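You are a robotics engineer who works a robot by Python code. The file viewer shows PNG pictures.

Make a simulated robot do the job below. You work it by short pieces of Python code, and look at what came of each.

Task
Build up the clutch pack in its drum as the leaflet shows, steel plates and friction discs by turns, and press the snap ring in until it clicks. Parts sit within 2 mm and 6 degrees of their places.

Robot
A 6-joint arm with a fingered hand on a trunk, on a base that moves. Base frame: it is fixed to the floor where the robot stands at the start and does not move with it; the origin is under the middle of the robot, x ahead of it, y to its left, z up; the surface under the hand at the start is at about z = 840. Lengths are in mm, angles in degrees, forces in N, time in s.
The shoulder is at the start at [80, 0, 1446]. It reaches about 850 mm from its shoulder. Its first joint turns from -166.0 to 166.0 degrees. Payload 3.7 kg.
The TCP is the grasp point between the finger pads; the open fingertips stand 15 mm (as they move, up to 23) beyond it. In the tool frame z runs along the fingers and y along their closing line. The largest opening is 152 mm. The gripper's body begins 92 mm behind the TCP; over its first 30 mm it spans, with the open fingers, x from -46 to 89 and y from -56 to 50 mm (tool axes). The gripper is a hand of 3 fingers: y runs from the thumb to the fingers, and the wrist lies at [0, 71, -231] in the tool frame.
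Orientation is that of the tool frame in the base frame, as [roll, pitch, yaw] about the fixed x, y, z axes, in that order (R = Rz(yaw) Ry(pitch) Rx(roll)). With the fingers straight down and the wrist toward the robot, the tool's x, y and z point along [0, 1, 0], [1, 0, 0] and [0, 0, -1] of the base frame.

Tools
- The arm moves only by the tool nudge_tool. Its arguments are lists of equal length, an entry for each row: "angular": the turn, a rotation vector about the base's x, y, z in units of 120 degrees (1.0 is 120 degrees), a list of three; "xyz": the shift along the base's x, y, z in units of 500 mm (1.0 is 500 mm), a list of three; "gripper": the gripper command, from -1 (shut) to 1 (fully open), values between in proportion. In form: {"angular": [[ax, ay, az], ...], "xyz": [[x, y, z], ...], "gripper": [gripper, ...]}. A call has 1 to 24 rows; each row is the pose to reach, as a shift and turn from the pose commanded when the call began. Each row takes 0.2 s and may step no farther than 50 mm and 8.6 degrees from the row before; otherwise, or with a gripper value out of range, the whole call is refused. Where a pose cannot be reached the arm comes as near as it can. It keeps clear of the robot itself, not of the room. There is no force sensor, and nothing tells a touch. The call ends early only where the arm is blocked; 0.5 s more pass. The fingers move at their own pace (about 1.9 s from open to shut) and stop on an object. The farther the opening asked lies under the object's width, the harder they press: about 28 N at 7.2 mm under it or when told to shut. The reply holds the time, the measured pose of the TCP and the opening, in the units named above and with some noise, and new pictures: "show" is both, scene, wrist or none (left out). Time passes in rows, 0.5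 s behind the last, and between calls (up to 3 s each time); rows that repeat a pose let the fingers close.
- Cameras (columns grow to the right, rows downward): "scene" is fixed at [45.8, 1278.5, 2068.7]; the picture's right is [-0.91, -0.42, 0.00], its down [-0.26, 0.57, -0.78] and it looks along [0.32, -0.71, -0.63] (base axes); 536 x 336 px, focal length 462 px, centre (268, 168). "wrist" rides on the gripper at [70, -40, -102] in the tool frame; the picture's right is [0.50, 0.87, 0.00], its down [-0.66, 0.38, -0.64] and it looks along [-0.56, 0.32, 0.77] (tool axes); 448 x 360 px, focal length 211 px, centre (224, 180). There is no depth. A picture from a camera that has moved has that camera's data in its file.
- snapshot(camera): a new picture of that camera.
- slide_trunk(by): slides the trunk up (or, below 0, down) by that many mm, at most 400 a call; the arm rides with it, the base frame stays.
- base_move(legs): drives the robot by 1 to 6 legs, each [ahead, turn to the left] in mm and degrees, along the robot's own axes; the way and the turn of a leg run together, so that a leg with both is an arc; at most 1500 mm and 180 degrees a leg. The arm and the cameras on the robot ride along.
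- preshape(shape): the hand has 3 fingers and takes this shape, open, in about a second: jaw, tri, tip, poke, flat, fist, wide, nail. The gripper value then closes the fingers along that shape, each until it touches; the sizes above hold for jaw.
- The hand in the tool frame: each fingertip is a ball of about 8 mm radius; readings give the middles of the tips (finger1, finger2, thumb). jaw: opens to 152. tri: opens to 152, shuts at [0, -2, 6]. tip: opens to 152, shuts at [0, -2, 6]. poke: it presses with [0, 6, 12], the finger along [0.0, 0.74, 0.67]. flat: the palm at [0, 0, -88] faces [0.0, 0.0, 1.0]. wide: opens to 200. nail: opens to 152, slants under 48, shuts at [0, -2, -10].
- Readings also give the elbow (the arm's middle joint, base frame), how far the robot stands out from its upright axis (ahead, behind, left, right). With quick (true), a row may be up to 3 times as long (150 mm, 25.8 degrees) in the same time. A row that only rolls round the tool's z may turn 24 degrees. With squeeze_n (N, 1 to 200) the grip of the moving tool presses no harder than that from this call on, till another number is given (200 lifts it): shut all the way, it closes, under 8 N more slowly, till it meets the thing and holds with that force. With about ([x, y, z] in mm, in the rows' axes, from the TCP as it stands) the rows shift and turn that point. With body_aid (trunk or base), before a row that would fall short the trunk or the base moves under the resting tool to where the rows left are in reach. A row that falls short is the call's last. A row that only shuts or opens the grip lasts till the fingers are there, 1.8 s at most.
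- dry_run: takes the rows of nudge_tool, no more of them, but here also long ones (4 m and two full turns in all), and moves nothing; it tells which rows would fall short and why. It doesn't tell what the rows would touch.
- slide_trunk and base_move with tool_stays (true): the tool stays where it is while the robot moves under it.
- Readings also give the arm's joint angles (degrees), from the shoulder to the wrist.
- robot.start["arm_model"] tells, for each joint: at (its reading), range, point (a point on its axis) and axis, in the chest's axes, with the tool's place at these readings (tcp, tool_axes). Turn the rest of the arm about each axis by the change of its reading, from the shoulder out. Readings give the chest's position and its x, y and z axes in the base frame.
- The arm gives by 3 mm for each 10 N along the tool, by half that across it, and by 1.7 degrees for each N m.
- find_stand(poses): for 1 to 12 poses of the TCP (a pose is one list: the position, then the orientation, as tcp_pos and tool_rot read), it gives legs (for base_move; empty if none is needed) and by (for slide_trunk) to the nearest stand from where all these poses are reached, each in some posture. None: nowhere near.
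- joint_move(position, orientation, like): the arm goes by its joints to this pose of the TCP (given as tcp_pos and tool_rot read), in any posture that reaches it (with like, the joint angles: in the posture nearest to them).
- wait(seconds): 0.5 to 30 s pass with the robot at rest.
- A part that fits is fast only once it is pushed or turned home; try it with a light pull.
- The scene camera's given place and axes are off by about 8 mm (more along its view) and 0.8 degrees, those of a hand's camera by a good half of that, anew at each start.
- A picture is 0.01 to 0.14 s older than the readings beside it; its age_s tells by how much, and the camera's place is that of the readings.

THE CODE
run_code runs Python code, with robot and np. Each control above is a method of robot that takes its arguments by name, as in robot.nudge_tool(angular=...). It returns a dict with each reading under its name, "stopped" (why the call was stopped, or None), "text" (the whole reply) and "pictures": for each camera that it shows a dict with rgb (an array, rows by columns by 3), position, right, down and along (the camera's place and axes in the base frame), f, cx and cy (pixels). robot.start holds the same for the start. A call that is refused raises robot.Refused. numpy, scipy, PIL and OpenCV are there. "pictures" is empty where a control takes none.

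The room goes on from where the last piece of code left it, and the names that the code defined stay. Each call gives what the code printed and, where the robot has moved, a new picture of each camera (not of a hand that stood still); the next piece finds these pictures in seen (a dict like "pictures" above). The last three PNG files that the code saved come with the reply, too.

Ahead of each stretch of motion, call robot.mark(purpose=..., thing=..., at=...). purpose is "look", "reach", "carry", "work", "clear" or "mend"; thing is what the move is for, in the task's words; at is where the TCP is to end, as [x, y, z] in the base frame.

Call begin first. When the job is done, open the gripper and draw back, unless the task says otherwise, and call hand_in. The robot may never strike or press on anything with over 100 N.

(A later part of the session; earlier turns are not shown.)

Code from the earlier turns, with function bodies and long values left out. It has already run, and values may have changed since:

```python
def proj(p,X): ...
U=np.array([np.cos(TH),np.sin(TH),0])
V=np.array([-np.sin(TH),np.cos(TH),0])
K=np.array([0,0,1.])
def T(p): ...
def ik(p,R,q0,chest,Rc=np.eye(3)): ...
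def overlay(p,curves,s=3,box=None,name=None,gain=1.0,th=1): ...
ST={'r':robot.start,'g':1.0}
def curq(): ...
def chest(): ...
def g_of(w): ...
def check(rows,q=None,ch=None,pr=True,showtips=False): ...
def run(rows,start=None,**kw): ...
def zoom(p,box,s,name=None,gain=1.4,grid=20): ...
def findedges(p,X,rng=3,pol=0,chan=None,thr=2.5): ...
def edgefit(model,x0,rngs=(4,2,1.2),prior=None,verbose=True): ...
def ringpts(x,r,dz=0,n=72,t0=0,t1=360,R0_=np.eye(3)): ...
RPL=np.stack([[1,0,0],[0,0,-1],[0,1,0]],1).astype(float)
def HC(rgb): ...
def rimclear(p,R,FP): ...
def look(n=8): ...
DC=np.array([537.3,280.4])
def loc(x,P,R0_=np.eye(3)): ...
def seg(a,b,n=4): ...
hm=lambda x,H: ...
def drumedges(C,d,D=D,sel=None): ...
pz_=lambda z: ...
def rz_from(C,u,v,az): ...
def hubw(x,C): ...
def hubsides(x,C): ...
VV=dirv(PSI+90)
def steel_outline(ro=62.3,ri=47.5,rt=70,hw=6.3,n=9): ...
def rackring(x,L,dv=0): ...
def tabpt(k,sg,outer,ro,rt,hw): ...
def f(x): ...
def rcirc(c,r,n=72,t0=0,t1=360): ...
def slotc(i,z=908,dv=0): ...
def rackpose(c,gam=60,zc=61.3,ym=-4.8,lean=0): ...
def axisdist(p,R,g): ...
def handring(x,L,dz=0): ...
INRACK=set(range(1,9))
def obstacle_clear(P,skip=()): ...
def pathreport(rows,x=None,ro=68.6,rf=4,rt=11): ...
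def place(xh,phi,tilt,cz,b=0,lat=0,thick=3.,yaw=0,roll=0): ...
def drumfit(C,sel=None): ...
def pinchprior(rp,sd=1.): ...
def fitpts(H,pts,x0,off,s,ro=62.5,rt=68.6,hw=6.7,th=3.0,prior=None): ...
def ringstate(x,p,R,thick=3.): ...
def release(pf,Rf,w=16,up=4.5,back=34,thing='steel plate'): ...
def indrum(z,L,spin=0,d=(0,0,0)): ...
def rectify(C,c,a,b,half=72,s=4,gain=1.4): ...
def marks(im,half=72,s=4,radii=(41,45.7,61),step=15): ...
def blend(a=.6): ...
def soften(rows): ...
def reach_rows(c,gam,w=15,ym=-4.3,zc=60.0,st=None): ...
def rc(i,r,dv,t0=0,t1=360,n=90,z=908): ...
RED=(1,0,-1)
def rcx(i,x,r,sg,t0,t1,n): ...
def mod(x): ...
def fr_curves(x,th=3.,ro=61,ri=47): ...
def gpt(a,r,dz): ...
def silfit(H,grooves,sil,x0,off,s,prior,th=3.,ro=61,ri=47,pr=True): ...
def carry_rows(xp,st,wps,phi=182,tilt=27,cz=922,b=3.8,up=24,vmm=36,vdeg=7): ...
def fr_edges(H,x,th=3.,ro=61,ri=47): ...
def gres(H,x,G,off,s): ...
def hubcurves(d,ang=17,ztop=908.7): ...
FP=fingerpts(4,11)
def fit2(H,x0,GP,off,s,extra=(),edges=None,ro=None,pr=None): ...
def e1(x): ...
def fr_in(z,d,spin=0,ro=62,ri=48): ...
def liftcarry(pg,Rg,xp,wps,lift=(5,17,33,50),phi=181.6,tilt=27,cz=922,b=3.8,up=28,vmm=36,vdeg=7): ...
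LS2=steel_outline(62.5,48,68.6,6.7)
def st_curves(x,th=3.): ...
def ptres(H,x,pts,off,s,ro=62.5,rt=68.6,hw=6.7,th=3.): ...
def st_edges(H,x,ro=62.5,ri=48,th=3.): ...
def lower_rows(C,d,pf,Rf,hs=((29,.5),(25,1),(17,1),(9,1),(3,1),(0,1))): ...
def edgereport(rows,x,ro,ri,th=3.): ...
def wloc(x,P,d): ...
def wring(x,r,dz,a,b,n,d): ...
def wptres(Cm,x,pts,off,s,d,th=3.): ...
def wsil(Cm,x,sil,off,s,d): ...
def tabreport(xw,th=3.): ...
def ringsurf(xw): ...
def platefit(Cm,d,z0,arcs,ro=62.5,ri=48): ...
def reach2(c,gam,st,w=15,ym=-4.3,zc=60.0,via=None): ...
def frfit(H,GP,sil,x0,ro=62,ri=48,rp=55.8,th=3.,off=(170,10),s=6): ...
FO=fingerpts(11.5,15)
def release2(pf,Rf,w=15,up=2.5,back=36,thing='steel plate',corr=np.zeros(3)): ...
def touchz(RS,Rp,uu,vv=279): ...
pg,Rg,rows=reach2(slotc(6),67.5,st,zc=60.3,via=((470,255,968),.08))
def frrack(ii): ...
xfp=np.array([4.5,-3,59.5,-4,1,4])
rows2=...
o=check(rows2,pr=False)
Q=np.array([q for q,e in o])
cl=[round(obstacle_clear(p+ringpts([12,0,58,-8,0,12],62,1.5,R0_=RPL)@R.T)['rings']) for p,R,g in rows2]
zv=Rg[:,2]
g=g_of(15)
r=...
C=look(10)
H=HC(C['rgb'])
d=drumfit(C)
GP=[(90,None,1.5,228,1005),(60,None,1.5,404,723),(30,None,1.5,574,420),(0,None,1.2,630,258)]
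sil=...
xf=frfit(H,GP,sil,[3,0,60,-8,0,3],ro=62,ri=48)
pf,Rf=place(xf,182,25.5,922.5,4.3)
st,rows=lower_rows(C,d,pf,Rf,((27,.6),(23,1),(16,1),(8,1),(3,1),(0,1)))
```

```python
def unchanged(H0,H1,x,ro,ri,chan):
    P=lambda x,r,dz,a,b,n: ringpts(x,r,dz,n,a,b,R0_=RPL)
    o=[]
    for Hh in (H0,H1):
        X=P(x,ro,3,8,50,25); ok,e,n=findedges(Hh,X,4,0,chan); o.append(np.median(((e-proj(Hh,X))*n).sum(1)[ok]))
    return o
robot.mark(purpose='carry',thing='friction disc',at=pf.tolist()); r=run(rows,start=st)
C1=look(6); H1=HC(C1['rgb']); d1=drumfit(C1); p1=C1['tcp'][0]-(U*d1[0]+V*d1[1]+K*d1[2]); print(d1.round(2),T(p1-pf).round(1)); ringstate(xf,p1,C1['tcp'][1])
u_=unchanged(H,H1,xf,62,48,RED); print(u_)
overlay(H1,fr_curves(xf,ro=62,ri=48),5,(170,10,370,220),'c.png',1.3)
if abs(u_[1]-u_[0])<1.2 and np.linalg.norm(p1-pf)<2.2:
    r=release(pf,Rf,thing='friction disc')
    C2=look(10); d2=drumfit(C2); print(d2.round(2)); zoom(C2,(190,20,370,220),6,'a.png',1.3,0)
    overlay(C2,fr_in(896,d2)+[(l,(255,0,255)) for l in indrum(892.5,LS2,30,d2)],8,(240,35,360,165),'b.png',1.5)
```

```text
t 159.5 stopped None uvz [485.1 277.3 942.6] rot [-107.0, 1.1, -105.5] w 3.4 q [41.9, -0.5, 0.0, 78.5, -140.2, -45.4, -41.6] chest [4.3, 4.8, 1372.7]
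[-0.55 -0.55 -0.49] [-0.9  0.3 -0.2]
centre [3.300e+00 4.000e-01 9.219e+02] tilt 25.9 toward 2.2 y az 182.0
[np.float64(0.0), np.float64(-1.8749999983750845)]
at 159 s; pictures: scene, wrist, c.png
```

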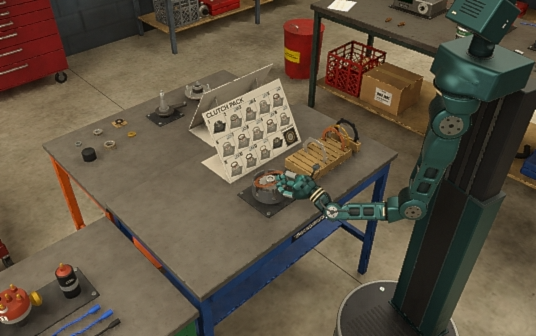

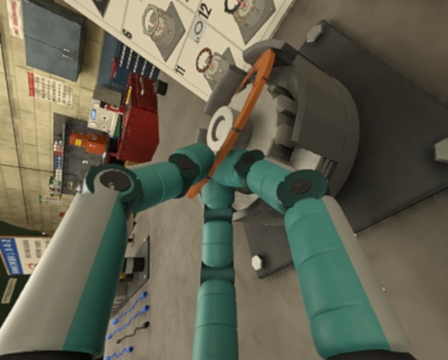

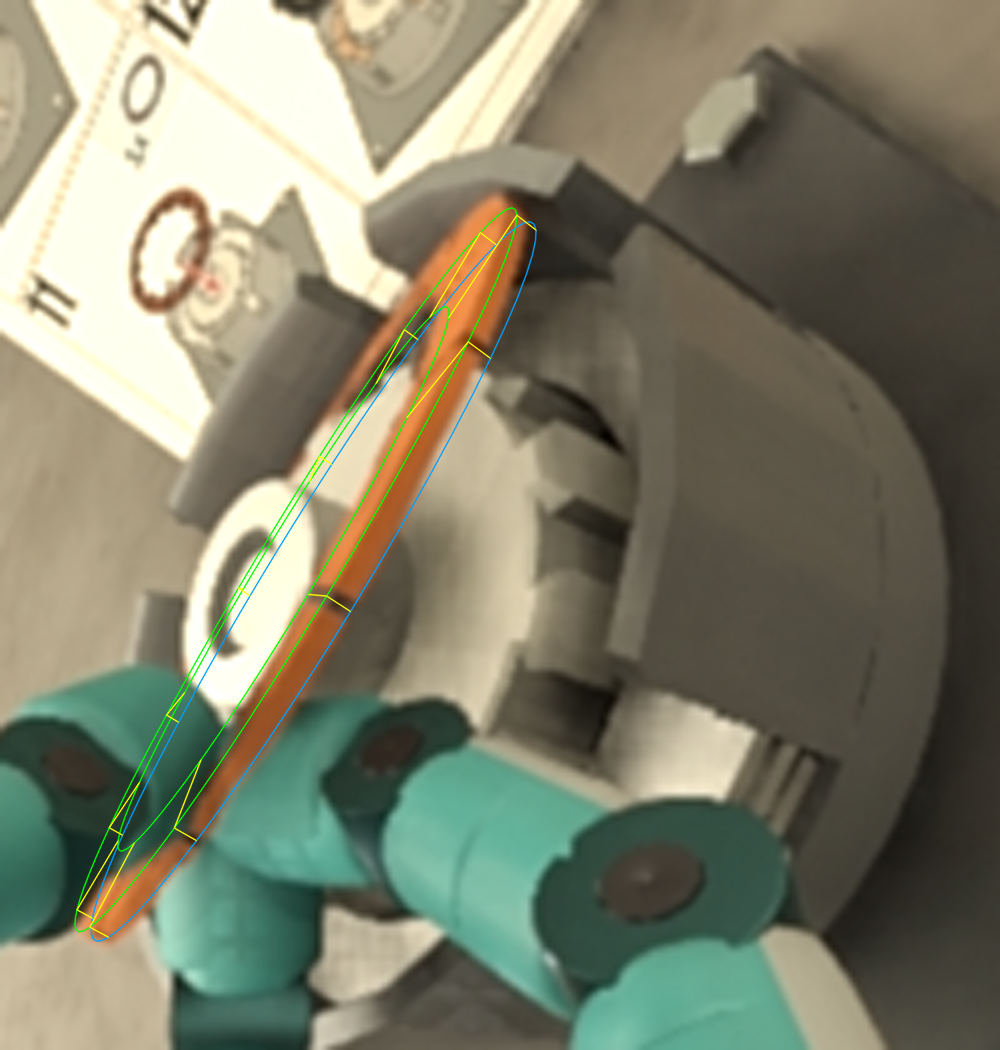

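```python
zoom(H1,(220,30,300,130),12,'a.png',1.4,0)
GP=[(90,None,1.5,192,838),(60,None,1.5,338,603),(30,None,1.5,470,343),(0,None,1.2,510,200)]
sil=[(1,0,-60,30,495,194),(1,0,-90,0,420,275),(1,0,-120,-30,345,385),(1,3,0,60,524,245),(1,3,20,70,420,480),(1,3,90,170,103,940)]
x1=silfit(H1,[(a,62,dz,px,py) for a,_,dz,px,py in GP],[(62,dz,a,b,px,py) for o,dz,a,b,px,py in sil],xf,(170,10),5,pinchprior(55.6,.7))
ringstate(x1,p1,C1['tcp'][1])
for a in (-150,-120,-90,-60,-30):
    X=T(p1+C1['tcp'][1]@loc(x1,gpt(a,43,2.3),RPL))-[DC[0],DC[1],0]; print(a,np.hypot(X[0],X[1]).round(1),np.degrees(np.arctan2(X[1],X[0])).round(1),X[2].round(1))
overlay(H1,fr_curves(x1,ro=62,ri=48),12,(220,30,300,130),'b.png',1.3);
```

```text
[ 4.58  0.38 59.28 -7.01  0.75  5.24] sd [0.28 0.24 0.41 0.17 0.3  0.3 ] 
 [ 0.  -0.2 -0.   0.2  0.1 -0.1  0.3  1.3  0.3  0.1 -0.2 -0.8  0.1 -0.
 -0.3  0.1]
centre [  4.1   0.  922.7] tilt 24.1 toward 5.3 y az 181.4
-150 43.6 59.7 912.3
-120 43.2 31.1 906.3
-90 43.0 1.3 904.5
-60 43.7 -28.2 907.3
-30 44.3 -56.1 914.2
at 159 s; pictures: a.png, b.png
```

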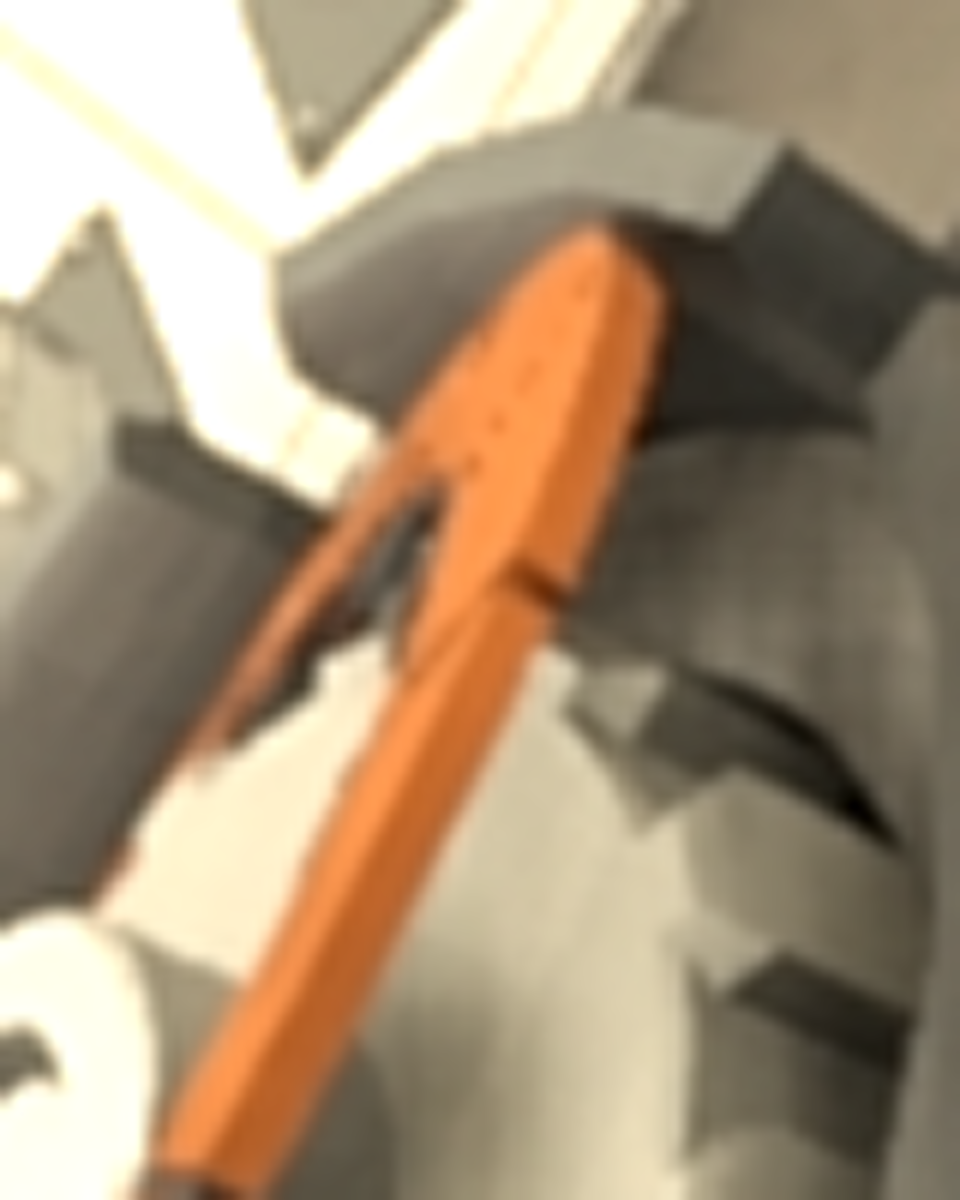

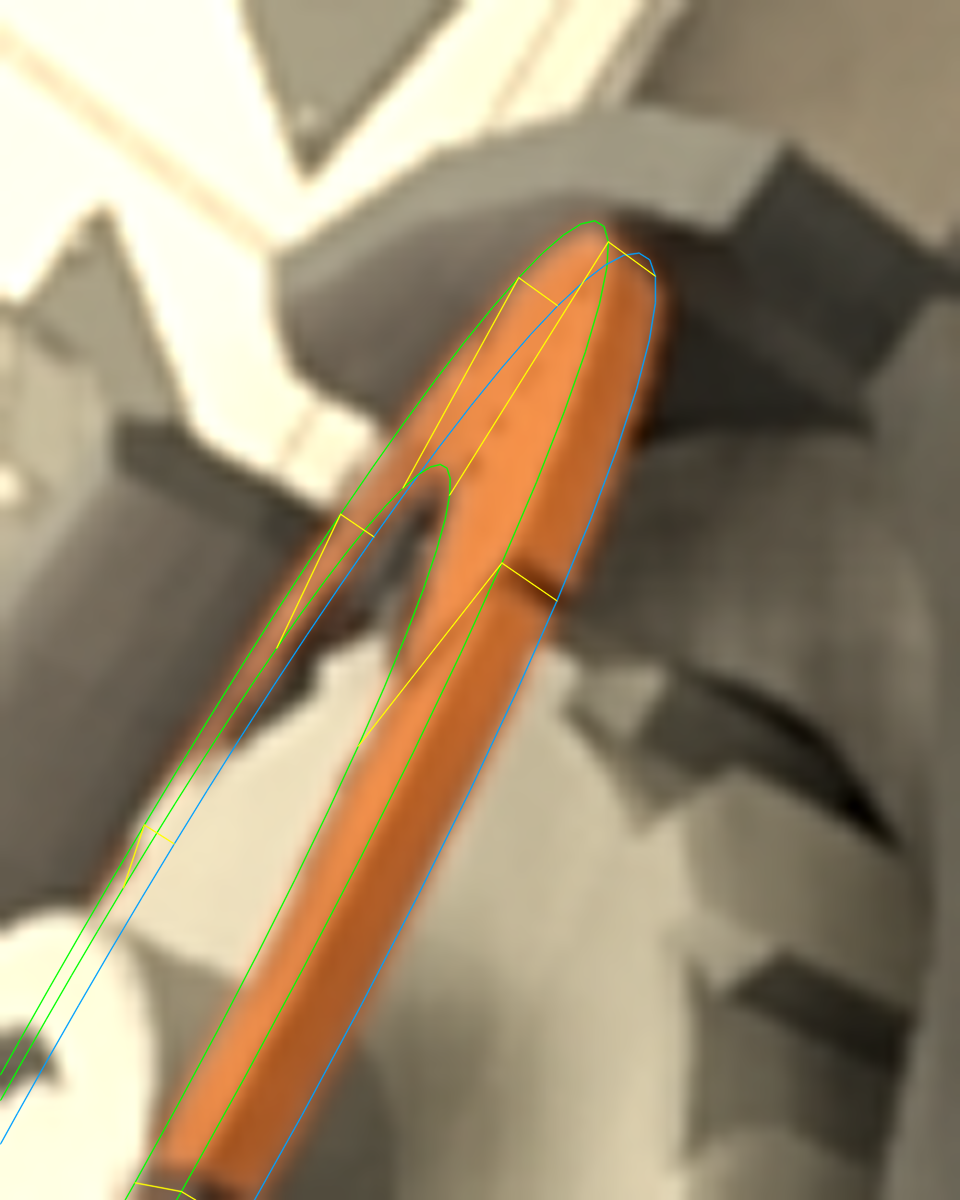

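```python
r=release(pf,Rf,thing='friction disc')
C2=look(10); d2=drumfit(C2); print(d2.round(2)); zoom(C2,(190,20,370,220),6,'a.png',1.3,0)
overlay(C2,fr_in(896,d2)+[(l,(255,0,255)) for l in indrum(892.5,LS2,30,d2)],8,(240,35,360,165),'b.png',1.5);
```

```text
t 160.9 stopped None uvz [458.5 274.4 964.8] rot [-107.0, 1.1, -105.5] w 16.8 q [38.8, -5.6, 0.0, 89.0, -133.7, -43.4, -50.1] chest [3.7, 4.9, 1372.8]
[ 0.75 -0.85 -0.84]
at 161 s; pictures: scene, wrist, a.png, b.png
```

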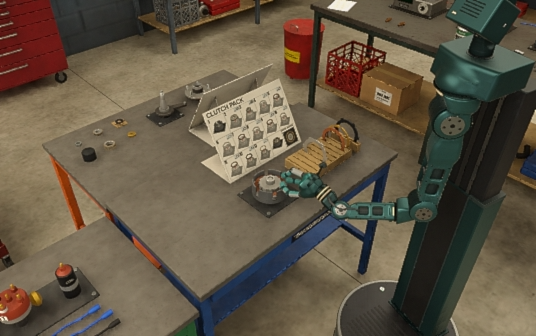

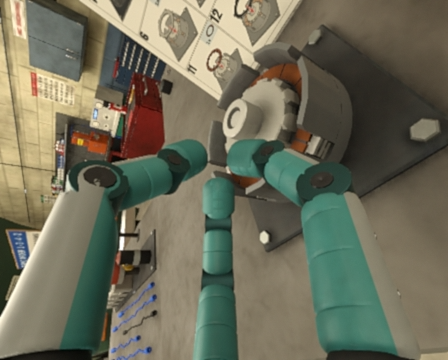

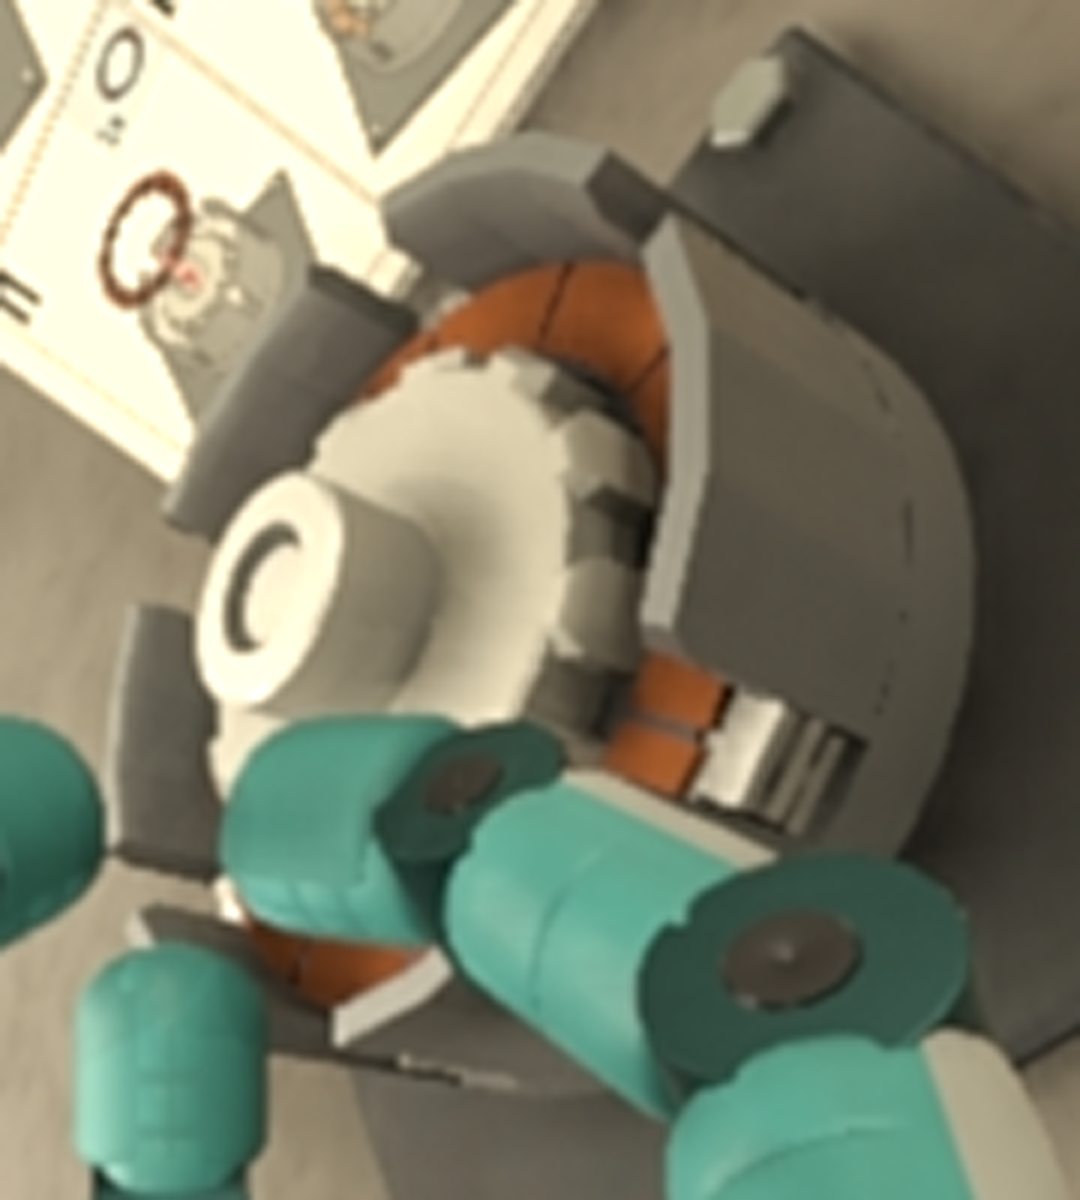

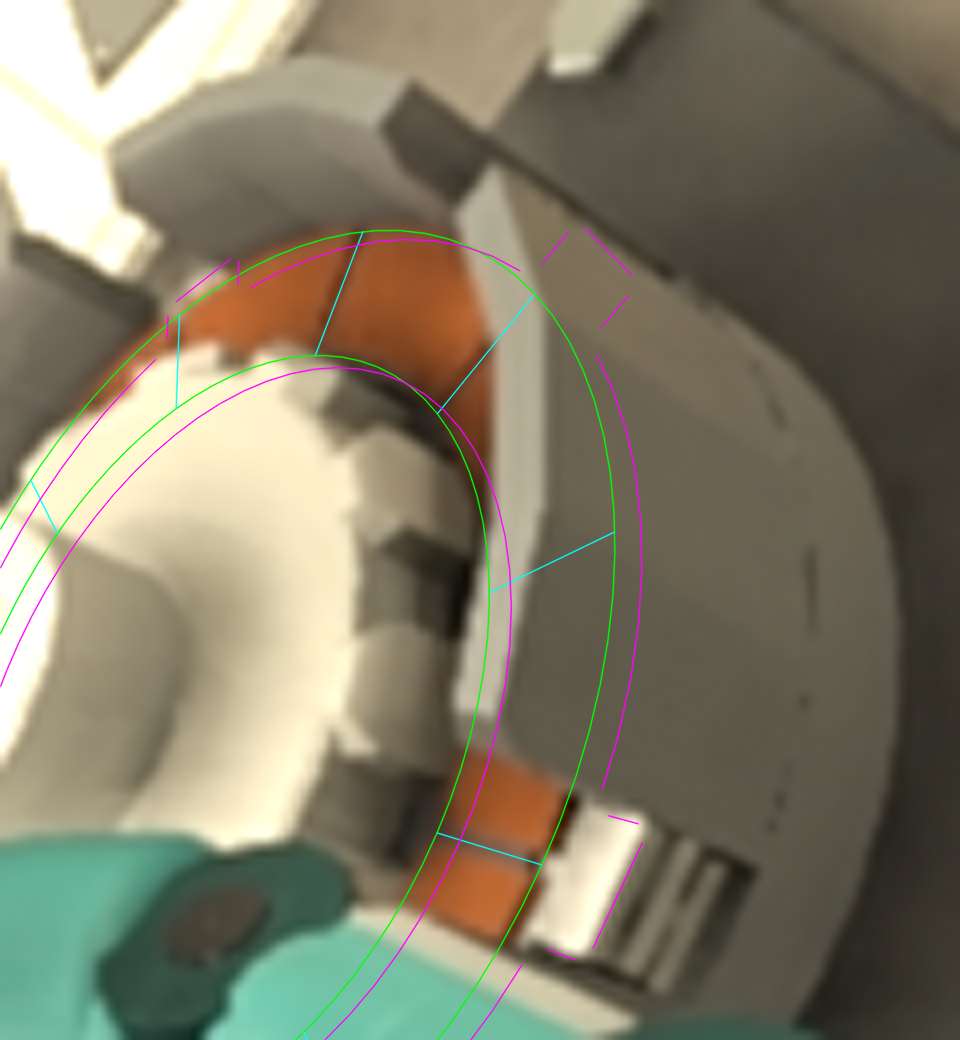

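```python
xsp=np.array([2.5,-2,59.5,-5.5,.3,2.5])
ch=chest(); q0=curq()
for phi in (151.6,181.6,211.6):
    for cz in np.arange(918,930,.5):
        p_,R_=place(xsp,phi,23,cz,3.3); c_=rimclear(p_,R_,FP)
        if c_>1.3: break
    print(phi,cz,T(p_).round(1),ik(p_,R_,q0,*ch)[0].round(0),ik(p_+K*32,R_,q0,*ch)[0].round(0))
st=blend(); pg,Rg=rackpose(slotc(3),30,61,-4.3)
for i in (3,9.95): print(ik(*rackpose(slotc(i),30,61,-4.3),np.array([70,0,105,-50,-70,-55.]),*ch),ik(*rackpose(slotc(i,z=960),30,61,-4.3),np.array([70,0,105,-50,-70,-55.]),*ch))
pg,Rg,rows=reach_rows(slotc(3),30,zc=61.0,st=st); pathreport(rows,rf=11.5,rt=15)
```

```text
151.6 924.0 [490.2 305.8 941.4] [  26.   29.   34. -115.  -91.  -60.] [  26.   24.   51. -115.  -86.  -71.]
181.6 924.0 [483.8 278.8 941.4] [  39.    1.   77. -135.  -49.  -47.] [  39.   -1.   86. -130.  -44.  -55.]
211.6 924.0 [491.8 252.3 941.4] [  53.   -5.   89. -164.  -26.  -13.] [  54.   -6.   97. -164.  -19.  -13.]
(array([ 78.36433649,  19.02515957, 100.59306131, -38.89260846,
       -88.52405173, -91.22119929]), np.float64(2.2286037391605782e-13)) (array([ 78.36496466,  22.97379705, 106.72414175, -39.16308515,
       -96.36176064, -97.5703649 ]), np.float64(3.68501852049077e-13))
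(array([ 106.04723871,   28.58158959,   84.54569678,  -22.94155582,
        -70.19174707, -109.44243427]), np.float64(4.808191381450354e-13)) (array([ 106.04704653,   31.70602371,   90.91629509,  -21.93895686,
        -78.97097816, -113.19935966]), np.float64(4.603783927436904e-13))
[458. 263. 971.] [  39.   -6.   92. -127.  -44.  -55.] 0.0  fingers {'rings': 213, 'box': 136, 'drum': 35}
[458. 243. 981.] [  39.   -7.   98. -115.  -46.  -62.] 0.0  fingers {'rings': 201, 'box': 130, 'drum': 46}
[459. 223. 989.] [  40.   -7.  103. -105.  -48.  -69.] 0.0  fingers {'rings': 189, 'box': 124, 'drum': 58}
[461. 203. 996.] [ 41.  -7. 107. -95. -52. -75.] 0.0  fingers {'rings': 175, 'box': 118, 'drum': 68}
[ 463.  183. 1002.] [ 44.  -6. 111. -87. -55. -81.] 0.0  fingers {'rings': 161, 'box': 113, 'drum': 80}
[ 466.  162. 1006.] [ 47.  -4. 114. -79. -59. -85.] 0.0  fingers {'rings': 144, 'box': 109, 'drum': 91}
[ 469.  142. 1008.] [ 50.  -2. 117. -72. -64. -89.] 0.0  fingers {'rings': 124, 'box': 106, 'drum': 103}
[ 474.  122. 1009.] [ 54.  -0. 118. -66. -68. -92.] 0.0  fingers {'rings': 103, 'box': 103, 'drum': 114}
[ 479.  100. 1008.] [ 58.   3. 119. -60. -73. -94.] 0.0  fingers {'rings': 83, 'box': 103, 'drum': 128}
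[ 484.   78. 1007.] [ 63.   6. 119. -54. -78. -97.] 0.0  fingers {'rings': 63, 'box': 102, 'drum': 143}
[ 490.   56. 1005.] [ 68.   9. 118. -49. -83. -98.] 0.0  fingers {'rings': 45, 'box': 101, 'drum': 160}
[ 496.   35. 1003.] [ 73.  13. 115. -44. -88. -98.] 0.0  fingers {'rings': 32, 'box': 99, 'drum': 176}
[503.  17. 998.] [ 77.  17. 111. -41. -93. -98.] 0.0  fingers {'rings': 24, 'box': 95, 'drum': 190}
[511.  14. 984.] [ 78.  18. 107. -39. -92. -95.] 0.0  fingers {'rings': 9, 'box': 82, 'drum': 186}
[513.  12. 980.] [ 78.  19. 106. -39. -92. -94.] 0.0  fingers {'rings': 5, 'box': 77, 'drum': 185}
at 161 s; pictures: none, as the robot has not moved
```

```python
st=blend(); pg,Rg,rows=reach_rows(slotc(3),60,zc=61.0,st=st)
print([round(min(obstacle_clear(p+FO@R.T,skip=(3,)).values())) for p,R,g in rows],max(e for q,e in check(rows,pr=False)))
robot.mark(purpose='reach',thing='steel plate',at=pg.tolist()); r=run(rows,start=st)
C=look(8); print(T(C['tcp'][0]),T(rows[-1][0])); Cs4=C
cv=[]
for i in (3,):
    for dv in (-1.5,1.5): cv+=rackring(list(T(slotc(i,dv=dv)))+[0,0,0],LS2)
cv+=[(rc(i,62,dv),(0,255,255)) for i in (7,8) for dv in (-1.5,1.5)]
overlay(C,cv,4,(0,0,330,230),'a.png',1.3);
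```

```text
[31, 37, 44, 54, 66, 76, 70, 69, 68, 66, 62, 55, 44, 40] 2.297283711198182e-11
t 164.2 stopped None uvz [483.6   9.9 950.3] rot [-179.7, 60.0, 159.8] w 16.8 q [79.8, -5.5, 0.0, 111.1, -47.0, -54.8, -60.8] chest [3.5, 4.9, 1372.8]
[483.47389941   9.73275392 950.78120682] [483.0408009   11.62640272 949.5       ]
at 164 s; pictures: scene, wrist, a.png
```

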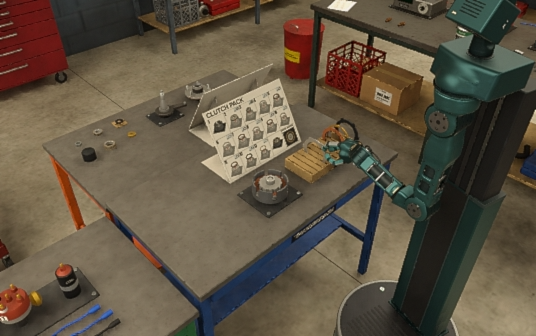

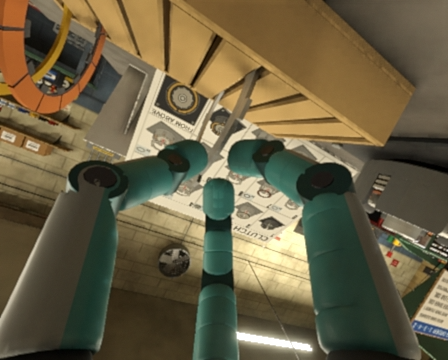

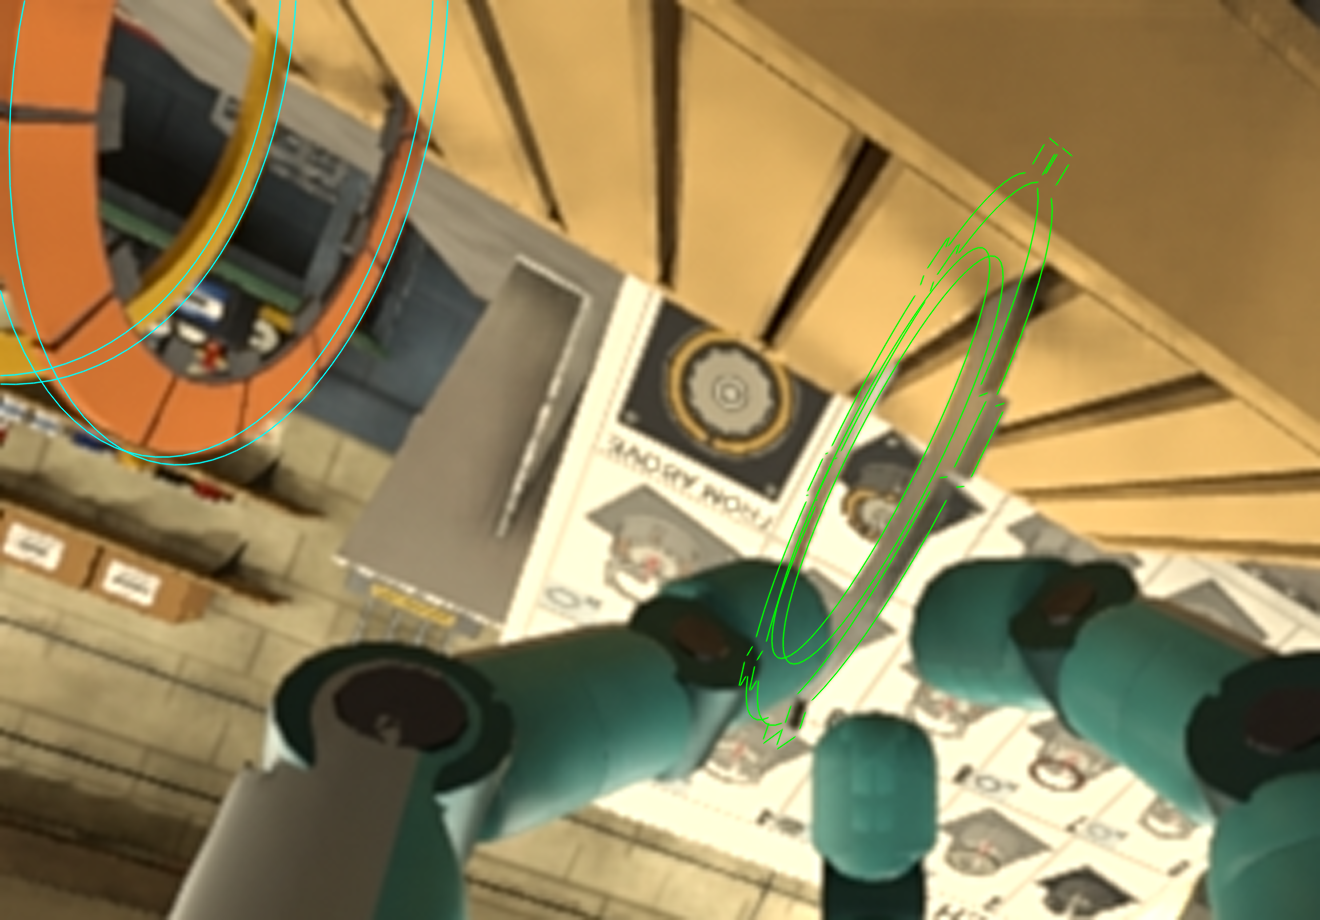

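```python
INRACK.discard(3)
xsp=np.array([3.7,-1.5,59.3,-6,.5,3.5])
pf,Rf,rows2=liftcarry(pg,Rg,xsp,[((501,42,1011),.06),((497,122,1017),.32),((486,235,1006),.82)],lift=(5,17,35,56),tilt=26,cz=930.4,b=4.5,up=26)
cl=[round(min(obstacle_clear(p+ringpts(xsp,68.6,1.5,R0_=RPL)@R.T).values())) for p,R,g in rows2]; print(cl,max(e for q,e in check(rows2,pr=False)))
print([round(min(obstacle_clear(p+ringpts([6,3,58,-11,0,6],63,1.5,R0_=RPL)@R.T).values())) for p,R,g in rows2])
assert min(cl[3:])>5
st=blend(.7); st=(st[0]+K*.6,st[1]); zv=Rg[:,2]; g=g_of(15)
robot.mark(purpose='reach',thing='steel plate',at=pg.tolist())
r=run([(pg-zv*d_,Rg,g) for d_ in (13,5,0)]+[(pg,Rg,-1)]*2,start=st)
if 2.5<r['gripper_width']<6.5:
    robot.mark(purpose='carry',thing='steel plate',at=pf.tolist()); r=run(rows2,start=ST['cmd'])
C=look(10); H=HC(C['rgb']); d=drumfit(C); print(d.round(2))
overlay(H,st_curves(xsp),6,(170,10,330,220),'b.png',1.3); zoom(C,(170,10,330,220),6,'a.png',1.3,0);
```

```text
[0, 0, 0, 9, 22, 29, 34, 38, 42, 46, 52, 60, 50, 41, 35, 28, 16, 11, 9] 2.1531182420074113e-11
[0, 0, 0, 14, 26, 33, 36, 39, 42, 46, 53, 50, 40, 32, 26, 21, 9, 4, 3]
t 166.5 stopped None uvz [500.3  10.9 939.1] rot [-179.7, 59.9, 159.8] w 4.4 q [79.3, -2.9, 0.0, 105.7, -48.9, -53.4, -57.9] chest [3.8, 4.8, 1372.8]
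t 170.7 stopped None uvz [485.9 281.2 975.6] rot [-110.1, 1.7, -107.6] w 4.1 q [40.0, -1.5, 0.0, 90.1, -124.5, -39.4, -59.3] chest [3.9, 5.0, 1372.8]
[ 0.64 -0.04 -1.08]
at 171 s; pictures: scene, wrist, b.png, a.png
```

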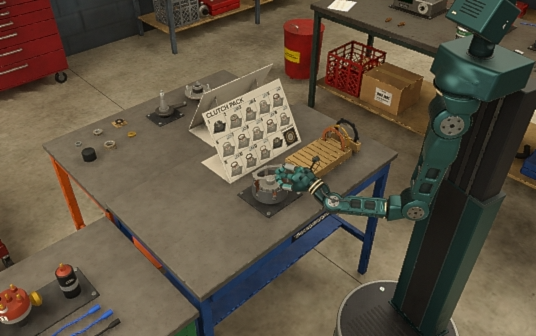

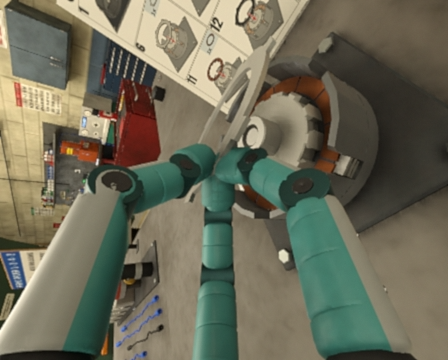

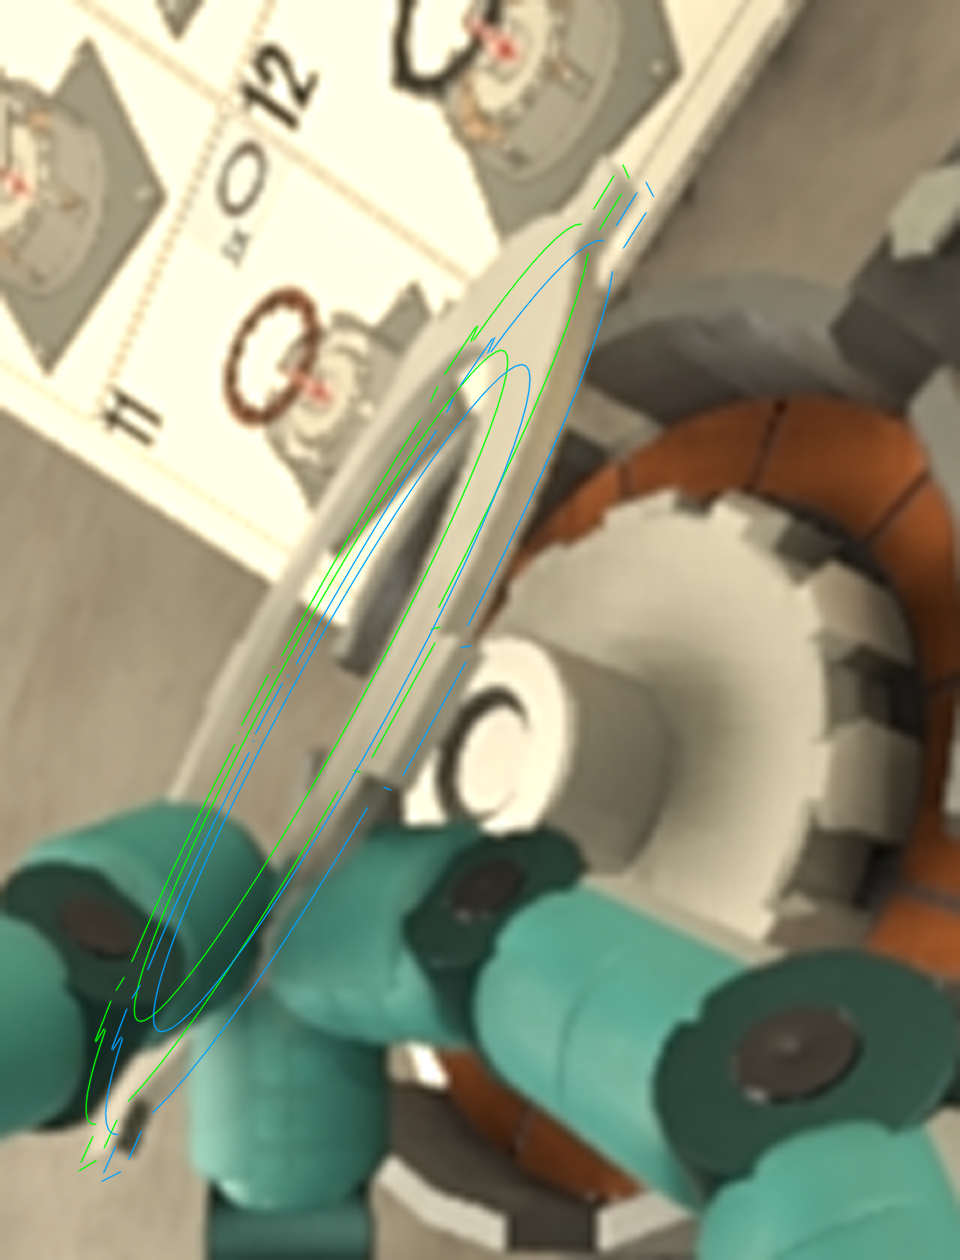

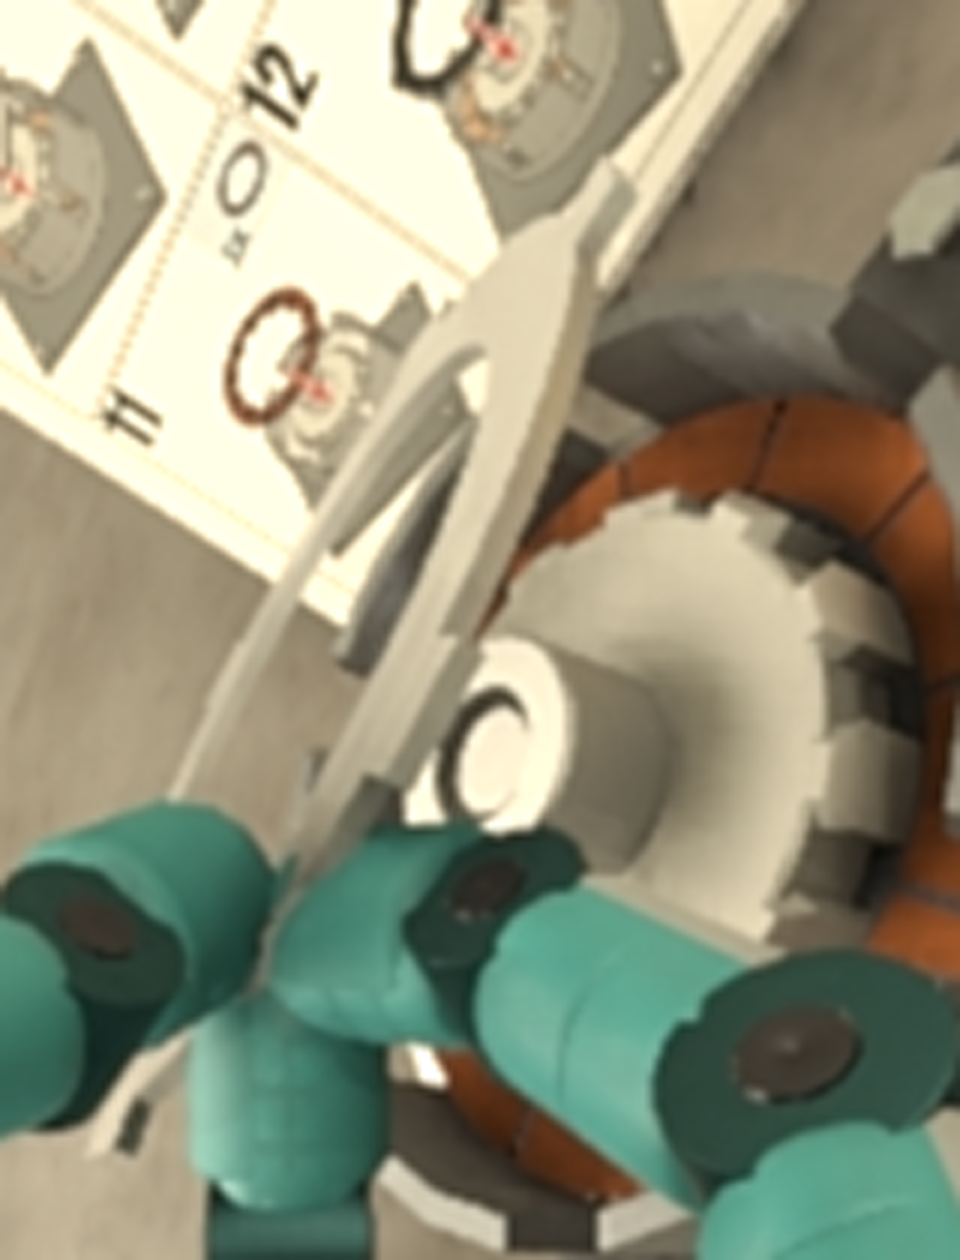

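```python
print(np.round(r['fingertips'],1))
pts=[(60,-1,1,0,449,635),(60,-1,1,1,481,651),(60,1,1,0,368,772),(60,1,1,1,400,790),(0,1,1,0,615,170),(0,1,1,1,637,188),(0,1,0,0,575,238),(0,1,0,1,597,253),(120,-1,0,0,132,1098),(120,-1,0,1,152,1108),(120,-1,1,0,115,1146),(120,-1,1,1,136,1156)]
wk=lambda x: np.array(pinchprior(57,1.)(x))/2
xs=fitpts(H,pts,[4,-4,60,-2,0,4],(170,10),6,prior=wk)
xs_=edgefit(lambda x:st_edges(H,x,ri=46.7),xs,rngs=(1.5,1),prior=lambda x:np.r_[ptres(H,x,pts,(170,10),6)/.35,wk(x)])
LS2=steel_outline(62.5,46.7,68.6,6.7)
overlay(H,st_curves(xs_),6,(170,10,330,220),'b.png',1.3)
ringstate(xs_,C['tcp'][0]-(U*d[0]+V*d[1]+K*d[2]),C['tcp'][1])
pf,Rf=place(xs_,181.6,25.5,930.6,4.3); st,rows=lower_rows(C,d,pf,Rf,((21,.6),(16,1),(9,1),(3,1),(0,1))); edgereport(rows,xs_,62.5,46.5)
```

```text
[[  5.4   2.3   4. ]
 [ -4.7   2.7   2.8]
 [ -1.  -10.3   6.3]]
[ 3.74 -3.33 62.18 -3.04  0.52  4.39] sd [0.14 0.34 0.33 0.35 0.23 0.25] 
 [-0.2 -0.7 -0.5 -0.4  0.5  0.7  0.2  0.5 -0.1  0.1  0.3  0.1 -0.2 -0.3
  0.1  0.1  0.  -0.5  0.7 -0.4 -0.6  0.2 -0.1  0.3  0.2  0.1]
fit [ 3.46 -3.89 62.24 -2.06 -0.48  3.78] sd [0.12 0.1  0.41 0.05 0.08 0.28] n [15, 11, 20, 29, 20] mad 0.17
centre [  6.6   2.4 957.8] tilt 22.2 toward -0.9 y az 181.3
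h0 23.8 dxy [1.1 2.7 0. ] turn 3.4
[484.  279.3 974.2] outer max r below rim None inner min r below hub top None finger 35.4
[483.5 278.2 969.2] outer max r below rim None inner min r below hub top None finger 30.8
[483.5 278.2 962.2] outer max r below rim 62.7 inner min r below hub top None finger 23.8
[483.5 278.2 956.2] outer max r below rim 63.3 inner min r below hub top None finger 17.8
[483.5 278.2 953.2] outer max r below rim 63.5 inner min r below hub top None finger 14.8
at 171 s; pictures: b.png
```

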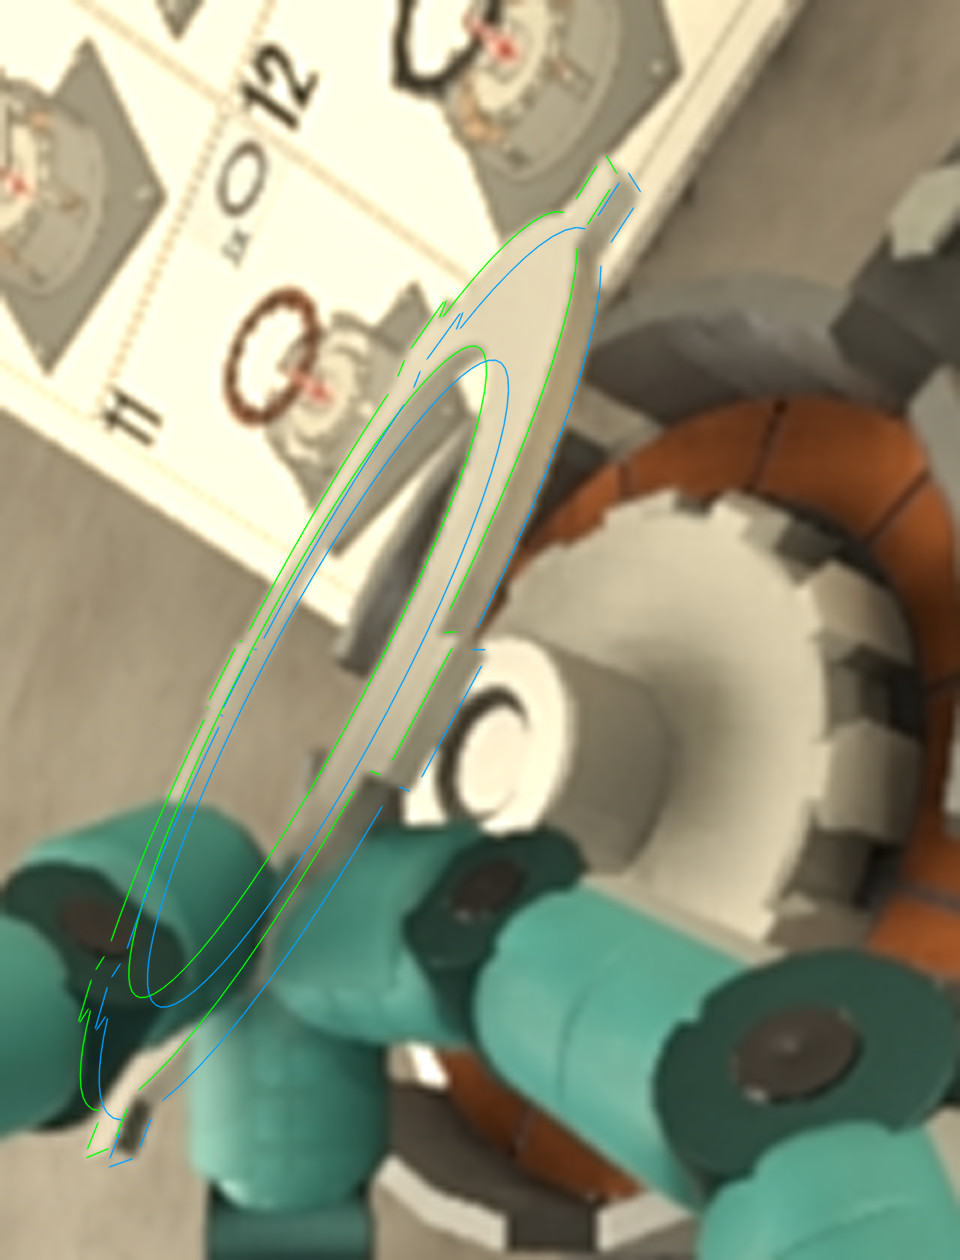

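```python
pf,Rf=place(xs_,181.6,25.5,930.4,4.0); st,rows=lower_rows(C,d,pf,Rf,((21,.6),(16,1),(9,1),(3,1),(0,1)))
robot.mark(purpose='carry',thing='steel plate',at=pf.tolist()); r=run(rows,start=st)
C1=look(6); H1=HC(C1['rgb']); d1=drumfit(C1); p1=C1['tcp'][0]-(U*d1[0]+V*d1[1]+K*d1[2]); print(d1.round(2),T(p1-pf).round(1)); ringstate(xs_,p1,C1['tcp'][1])
overlay(H1,st_curves(xs_),5,(170,10,370,220),'b.png',1.3);
```

```text
h0 24.0 dxy [1.4 2.7 0. ] turn 3.4
t 172.1 stopped None uvz [484.1 276.9 951.1] rot [-113.2, 1.5, -107.0] w 4.1 q [40.9, -1.6, 0.0, 87.6, -124.1, -38.0, -58.1] chest [3.7, 5.1, 1372.8]
[ 0.39 -0.87 -1.19] [ 0.5 -0.4 -0.3]
centre [ 4.600e+00 -2.000e-01  9.303e+02] tilt 25.3 toward 0.8 y az 181.7
at 172 s; pictures: scene, wrist, b.png
```

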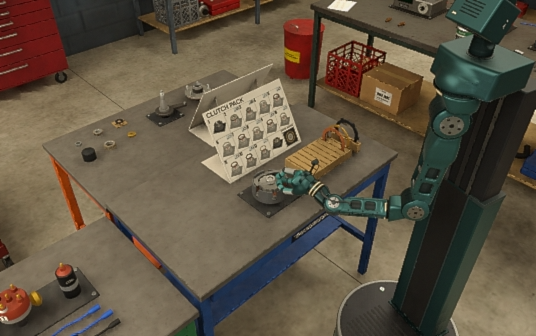

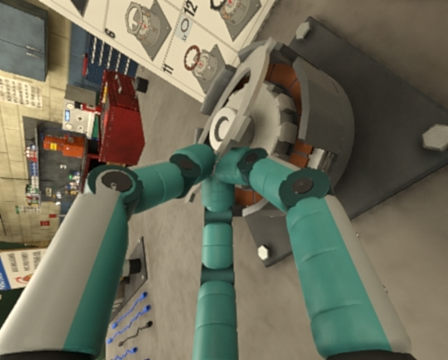

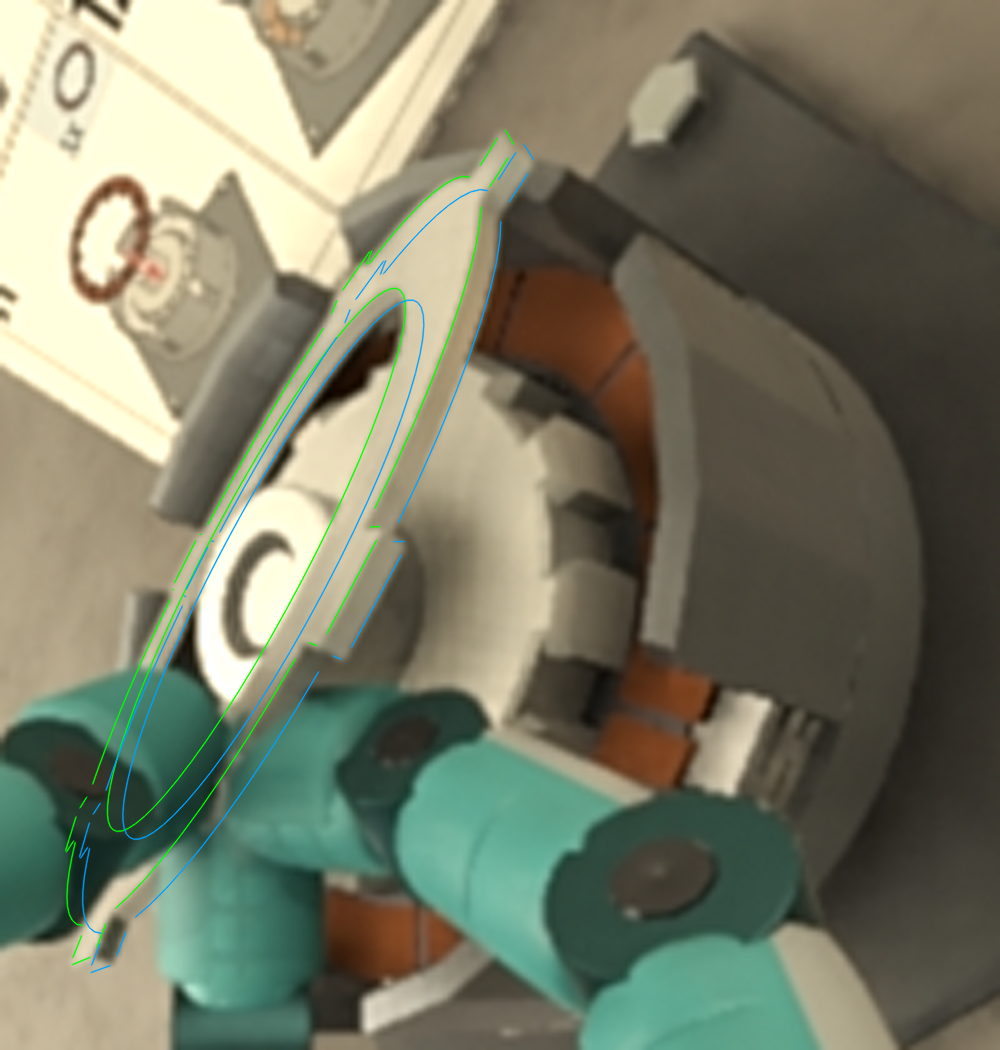

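```python
yv,zv=Rf[:,1],Rf[:,2]; g=g_of(15); end=pf-yv*8-zv*30
robot.mark(purpose='clear',thing='steel plate',at=end.tolist())
r=run([(pf-yv*2.5,Rf,g),(pf-yv*3.5-zv*1,Rf,g),(pf-yv*6-zv*25,Rf,g),(end,Rf,g)],start=ST['cmd'])
C2=look(10); d2=drumfit(C2); print(d2.round(2)); zoom(C2,(190,20,370,220),6,'a.png',1.3,0)
overlay(C2,[(l,(255,0,255)) for l in indrum(899,LS2,30,d2)],6,(190,20,370,220),'b.png',1.3);
```

```text
t 173.3 stopped None uvz [460.  274.4 973.7] rot [-113.2, 1.5, -107.1] w 14.9 q [38.0, -5.8, 0.0, 96.4, -117.1, -38.2, -66.9] chest [4.4, 5.0, 1372.8]
[ 1.62 -0.47 -0.98]
at 173 s; pictures: scene, wrist, a.png, b.png
```

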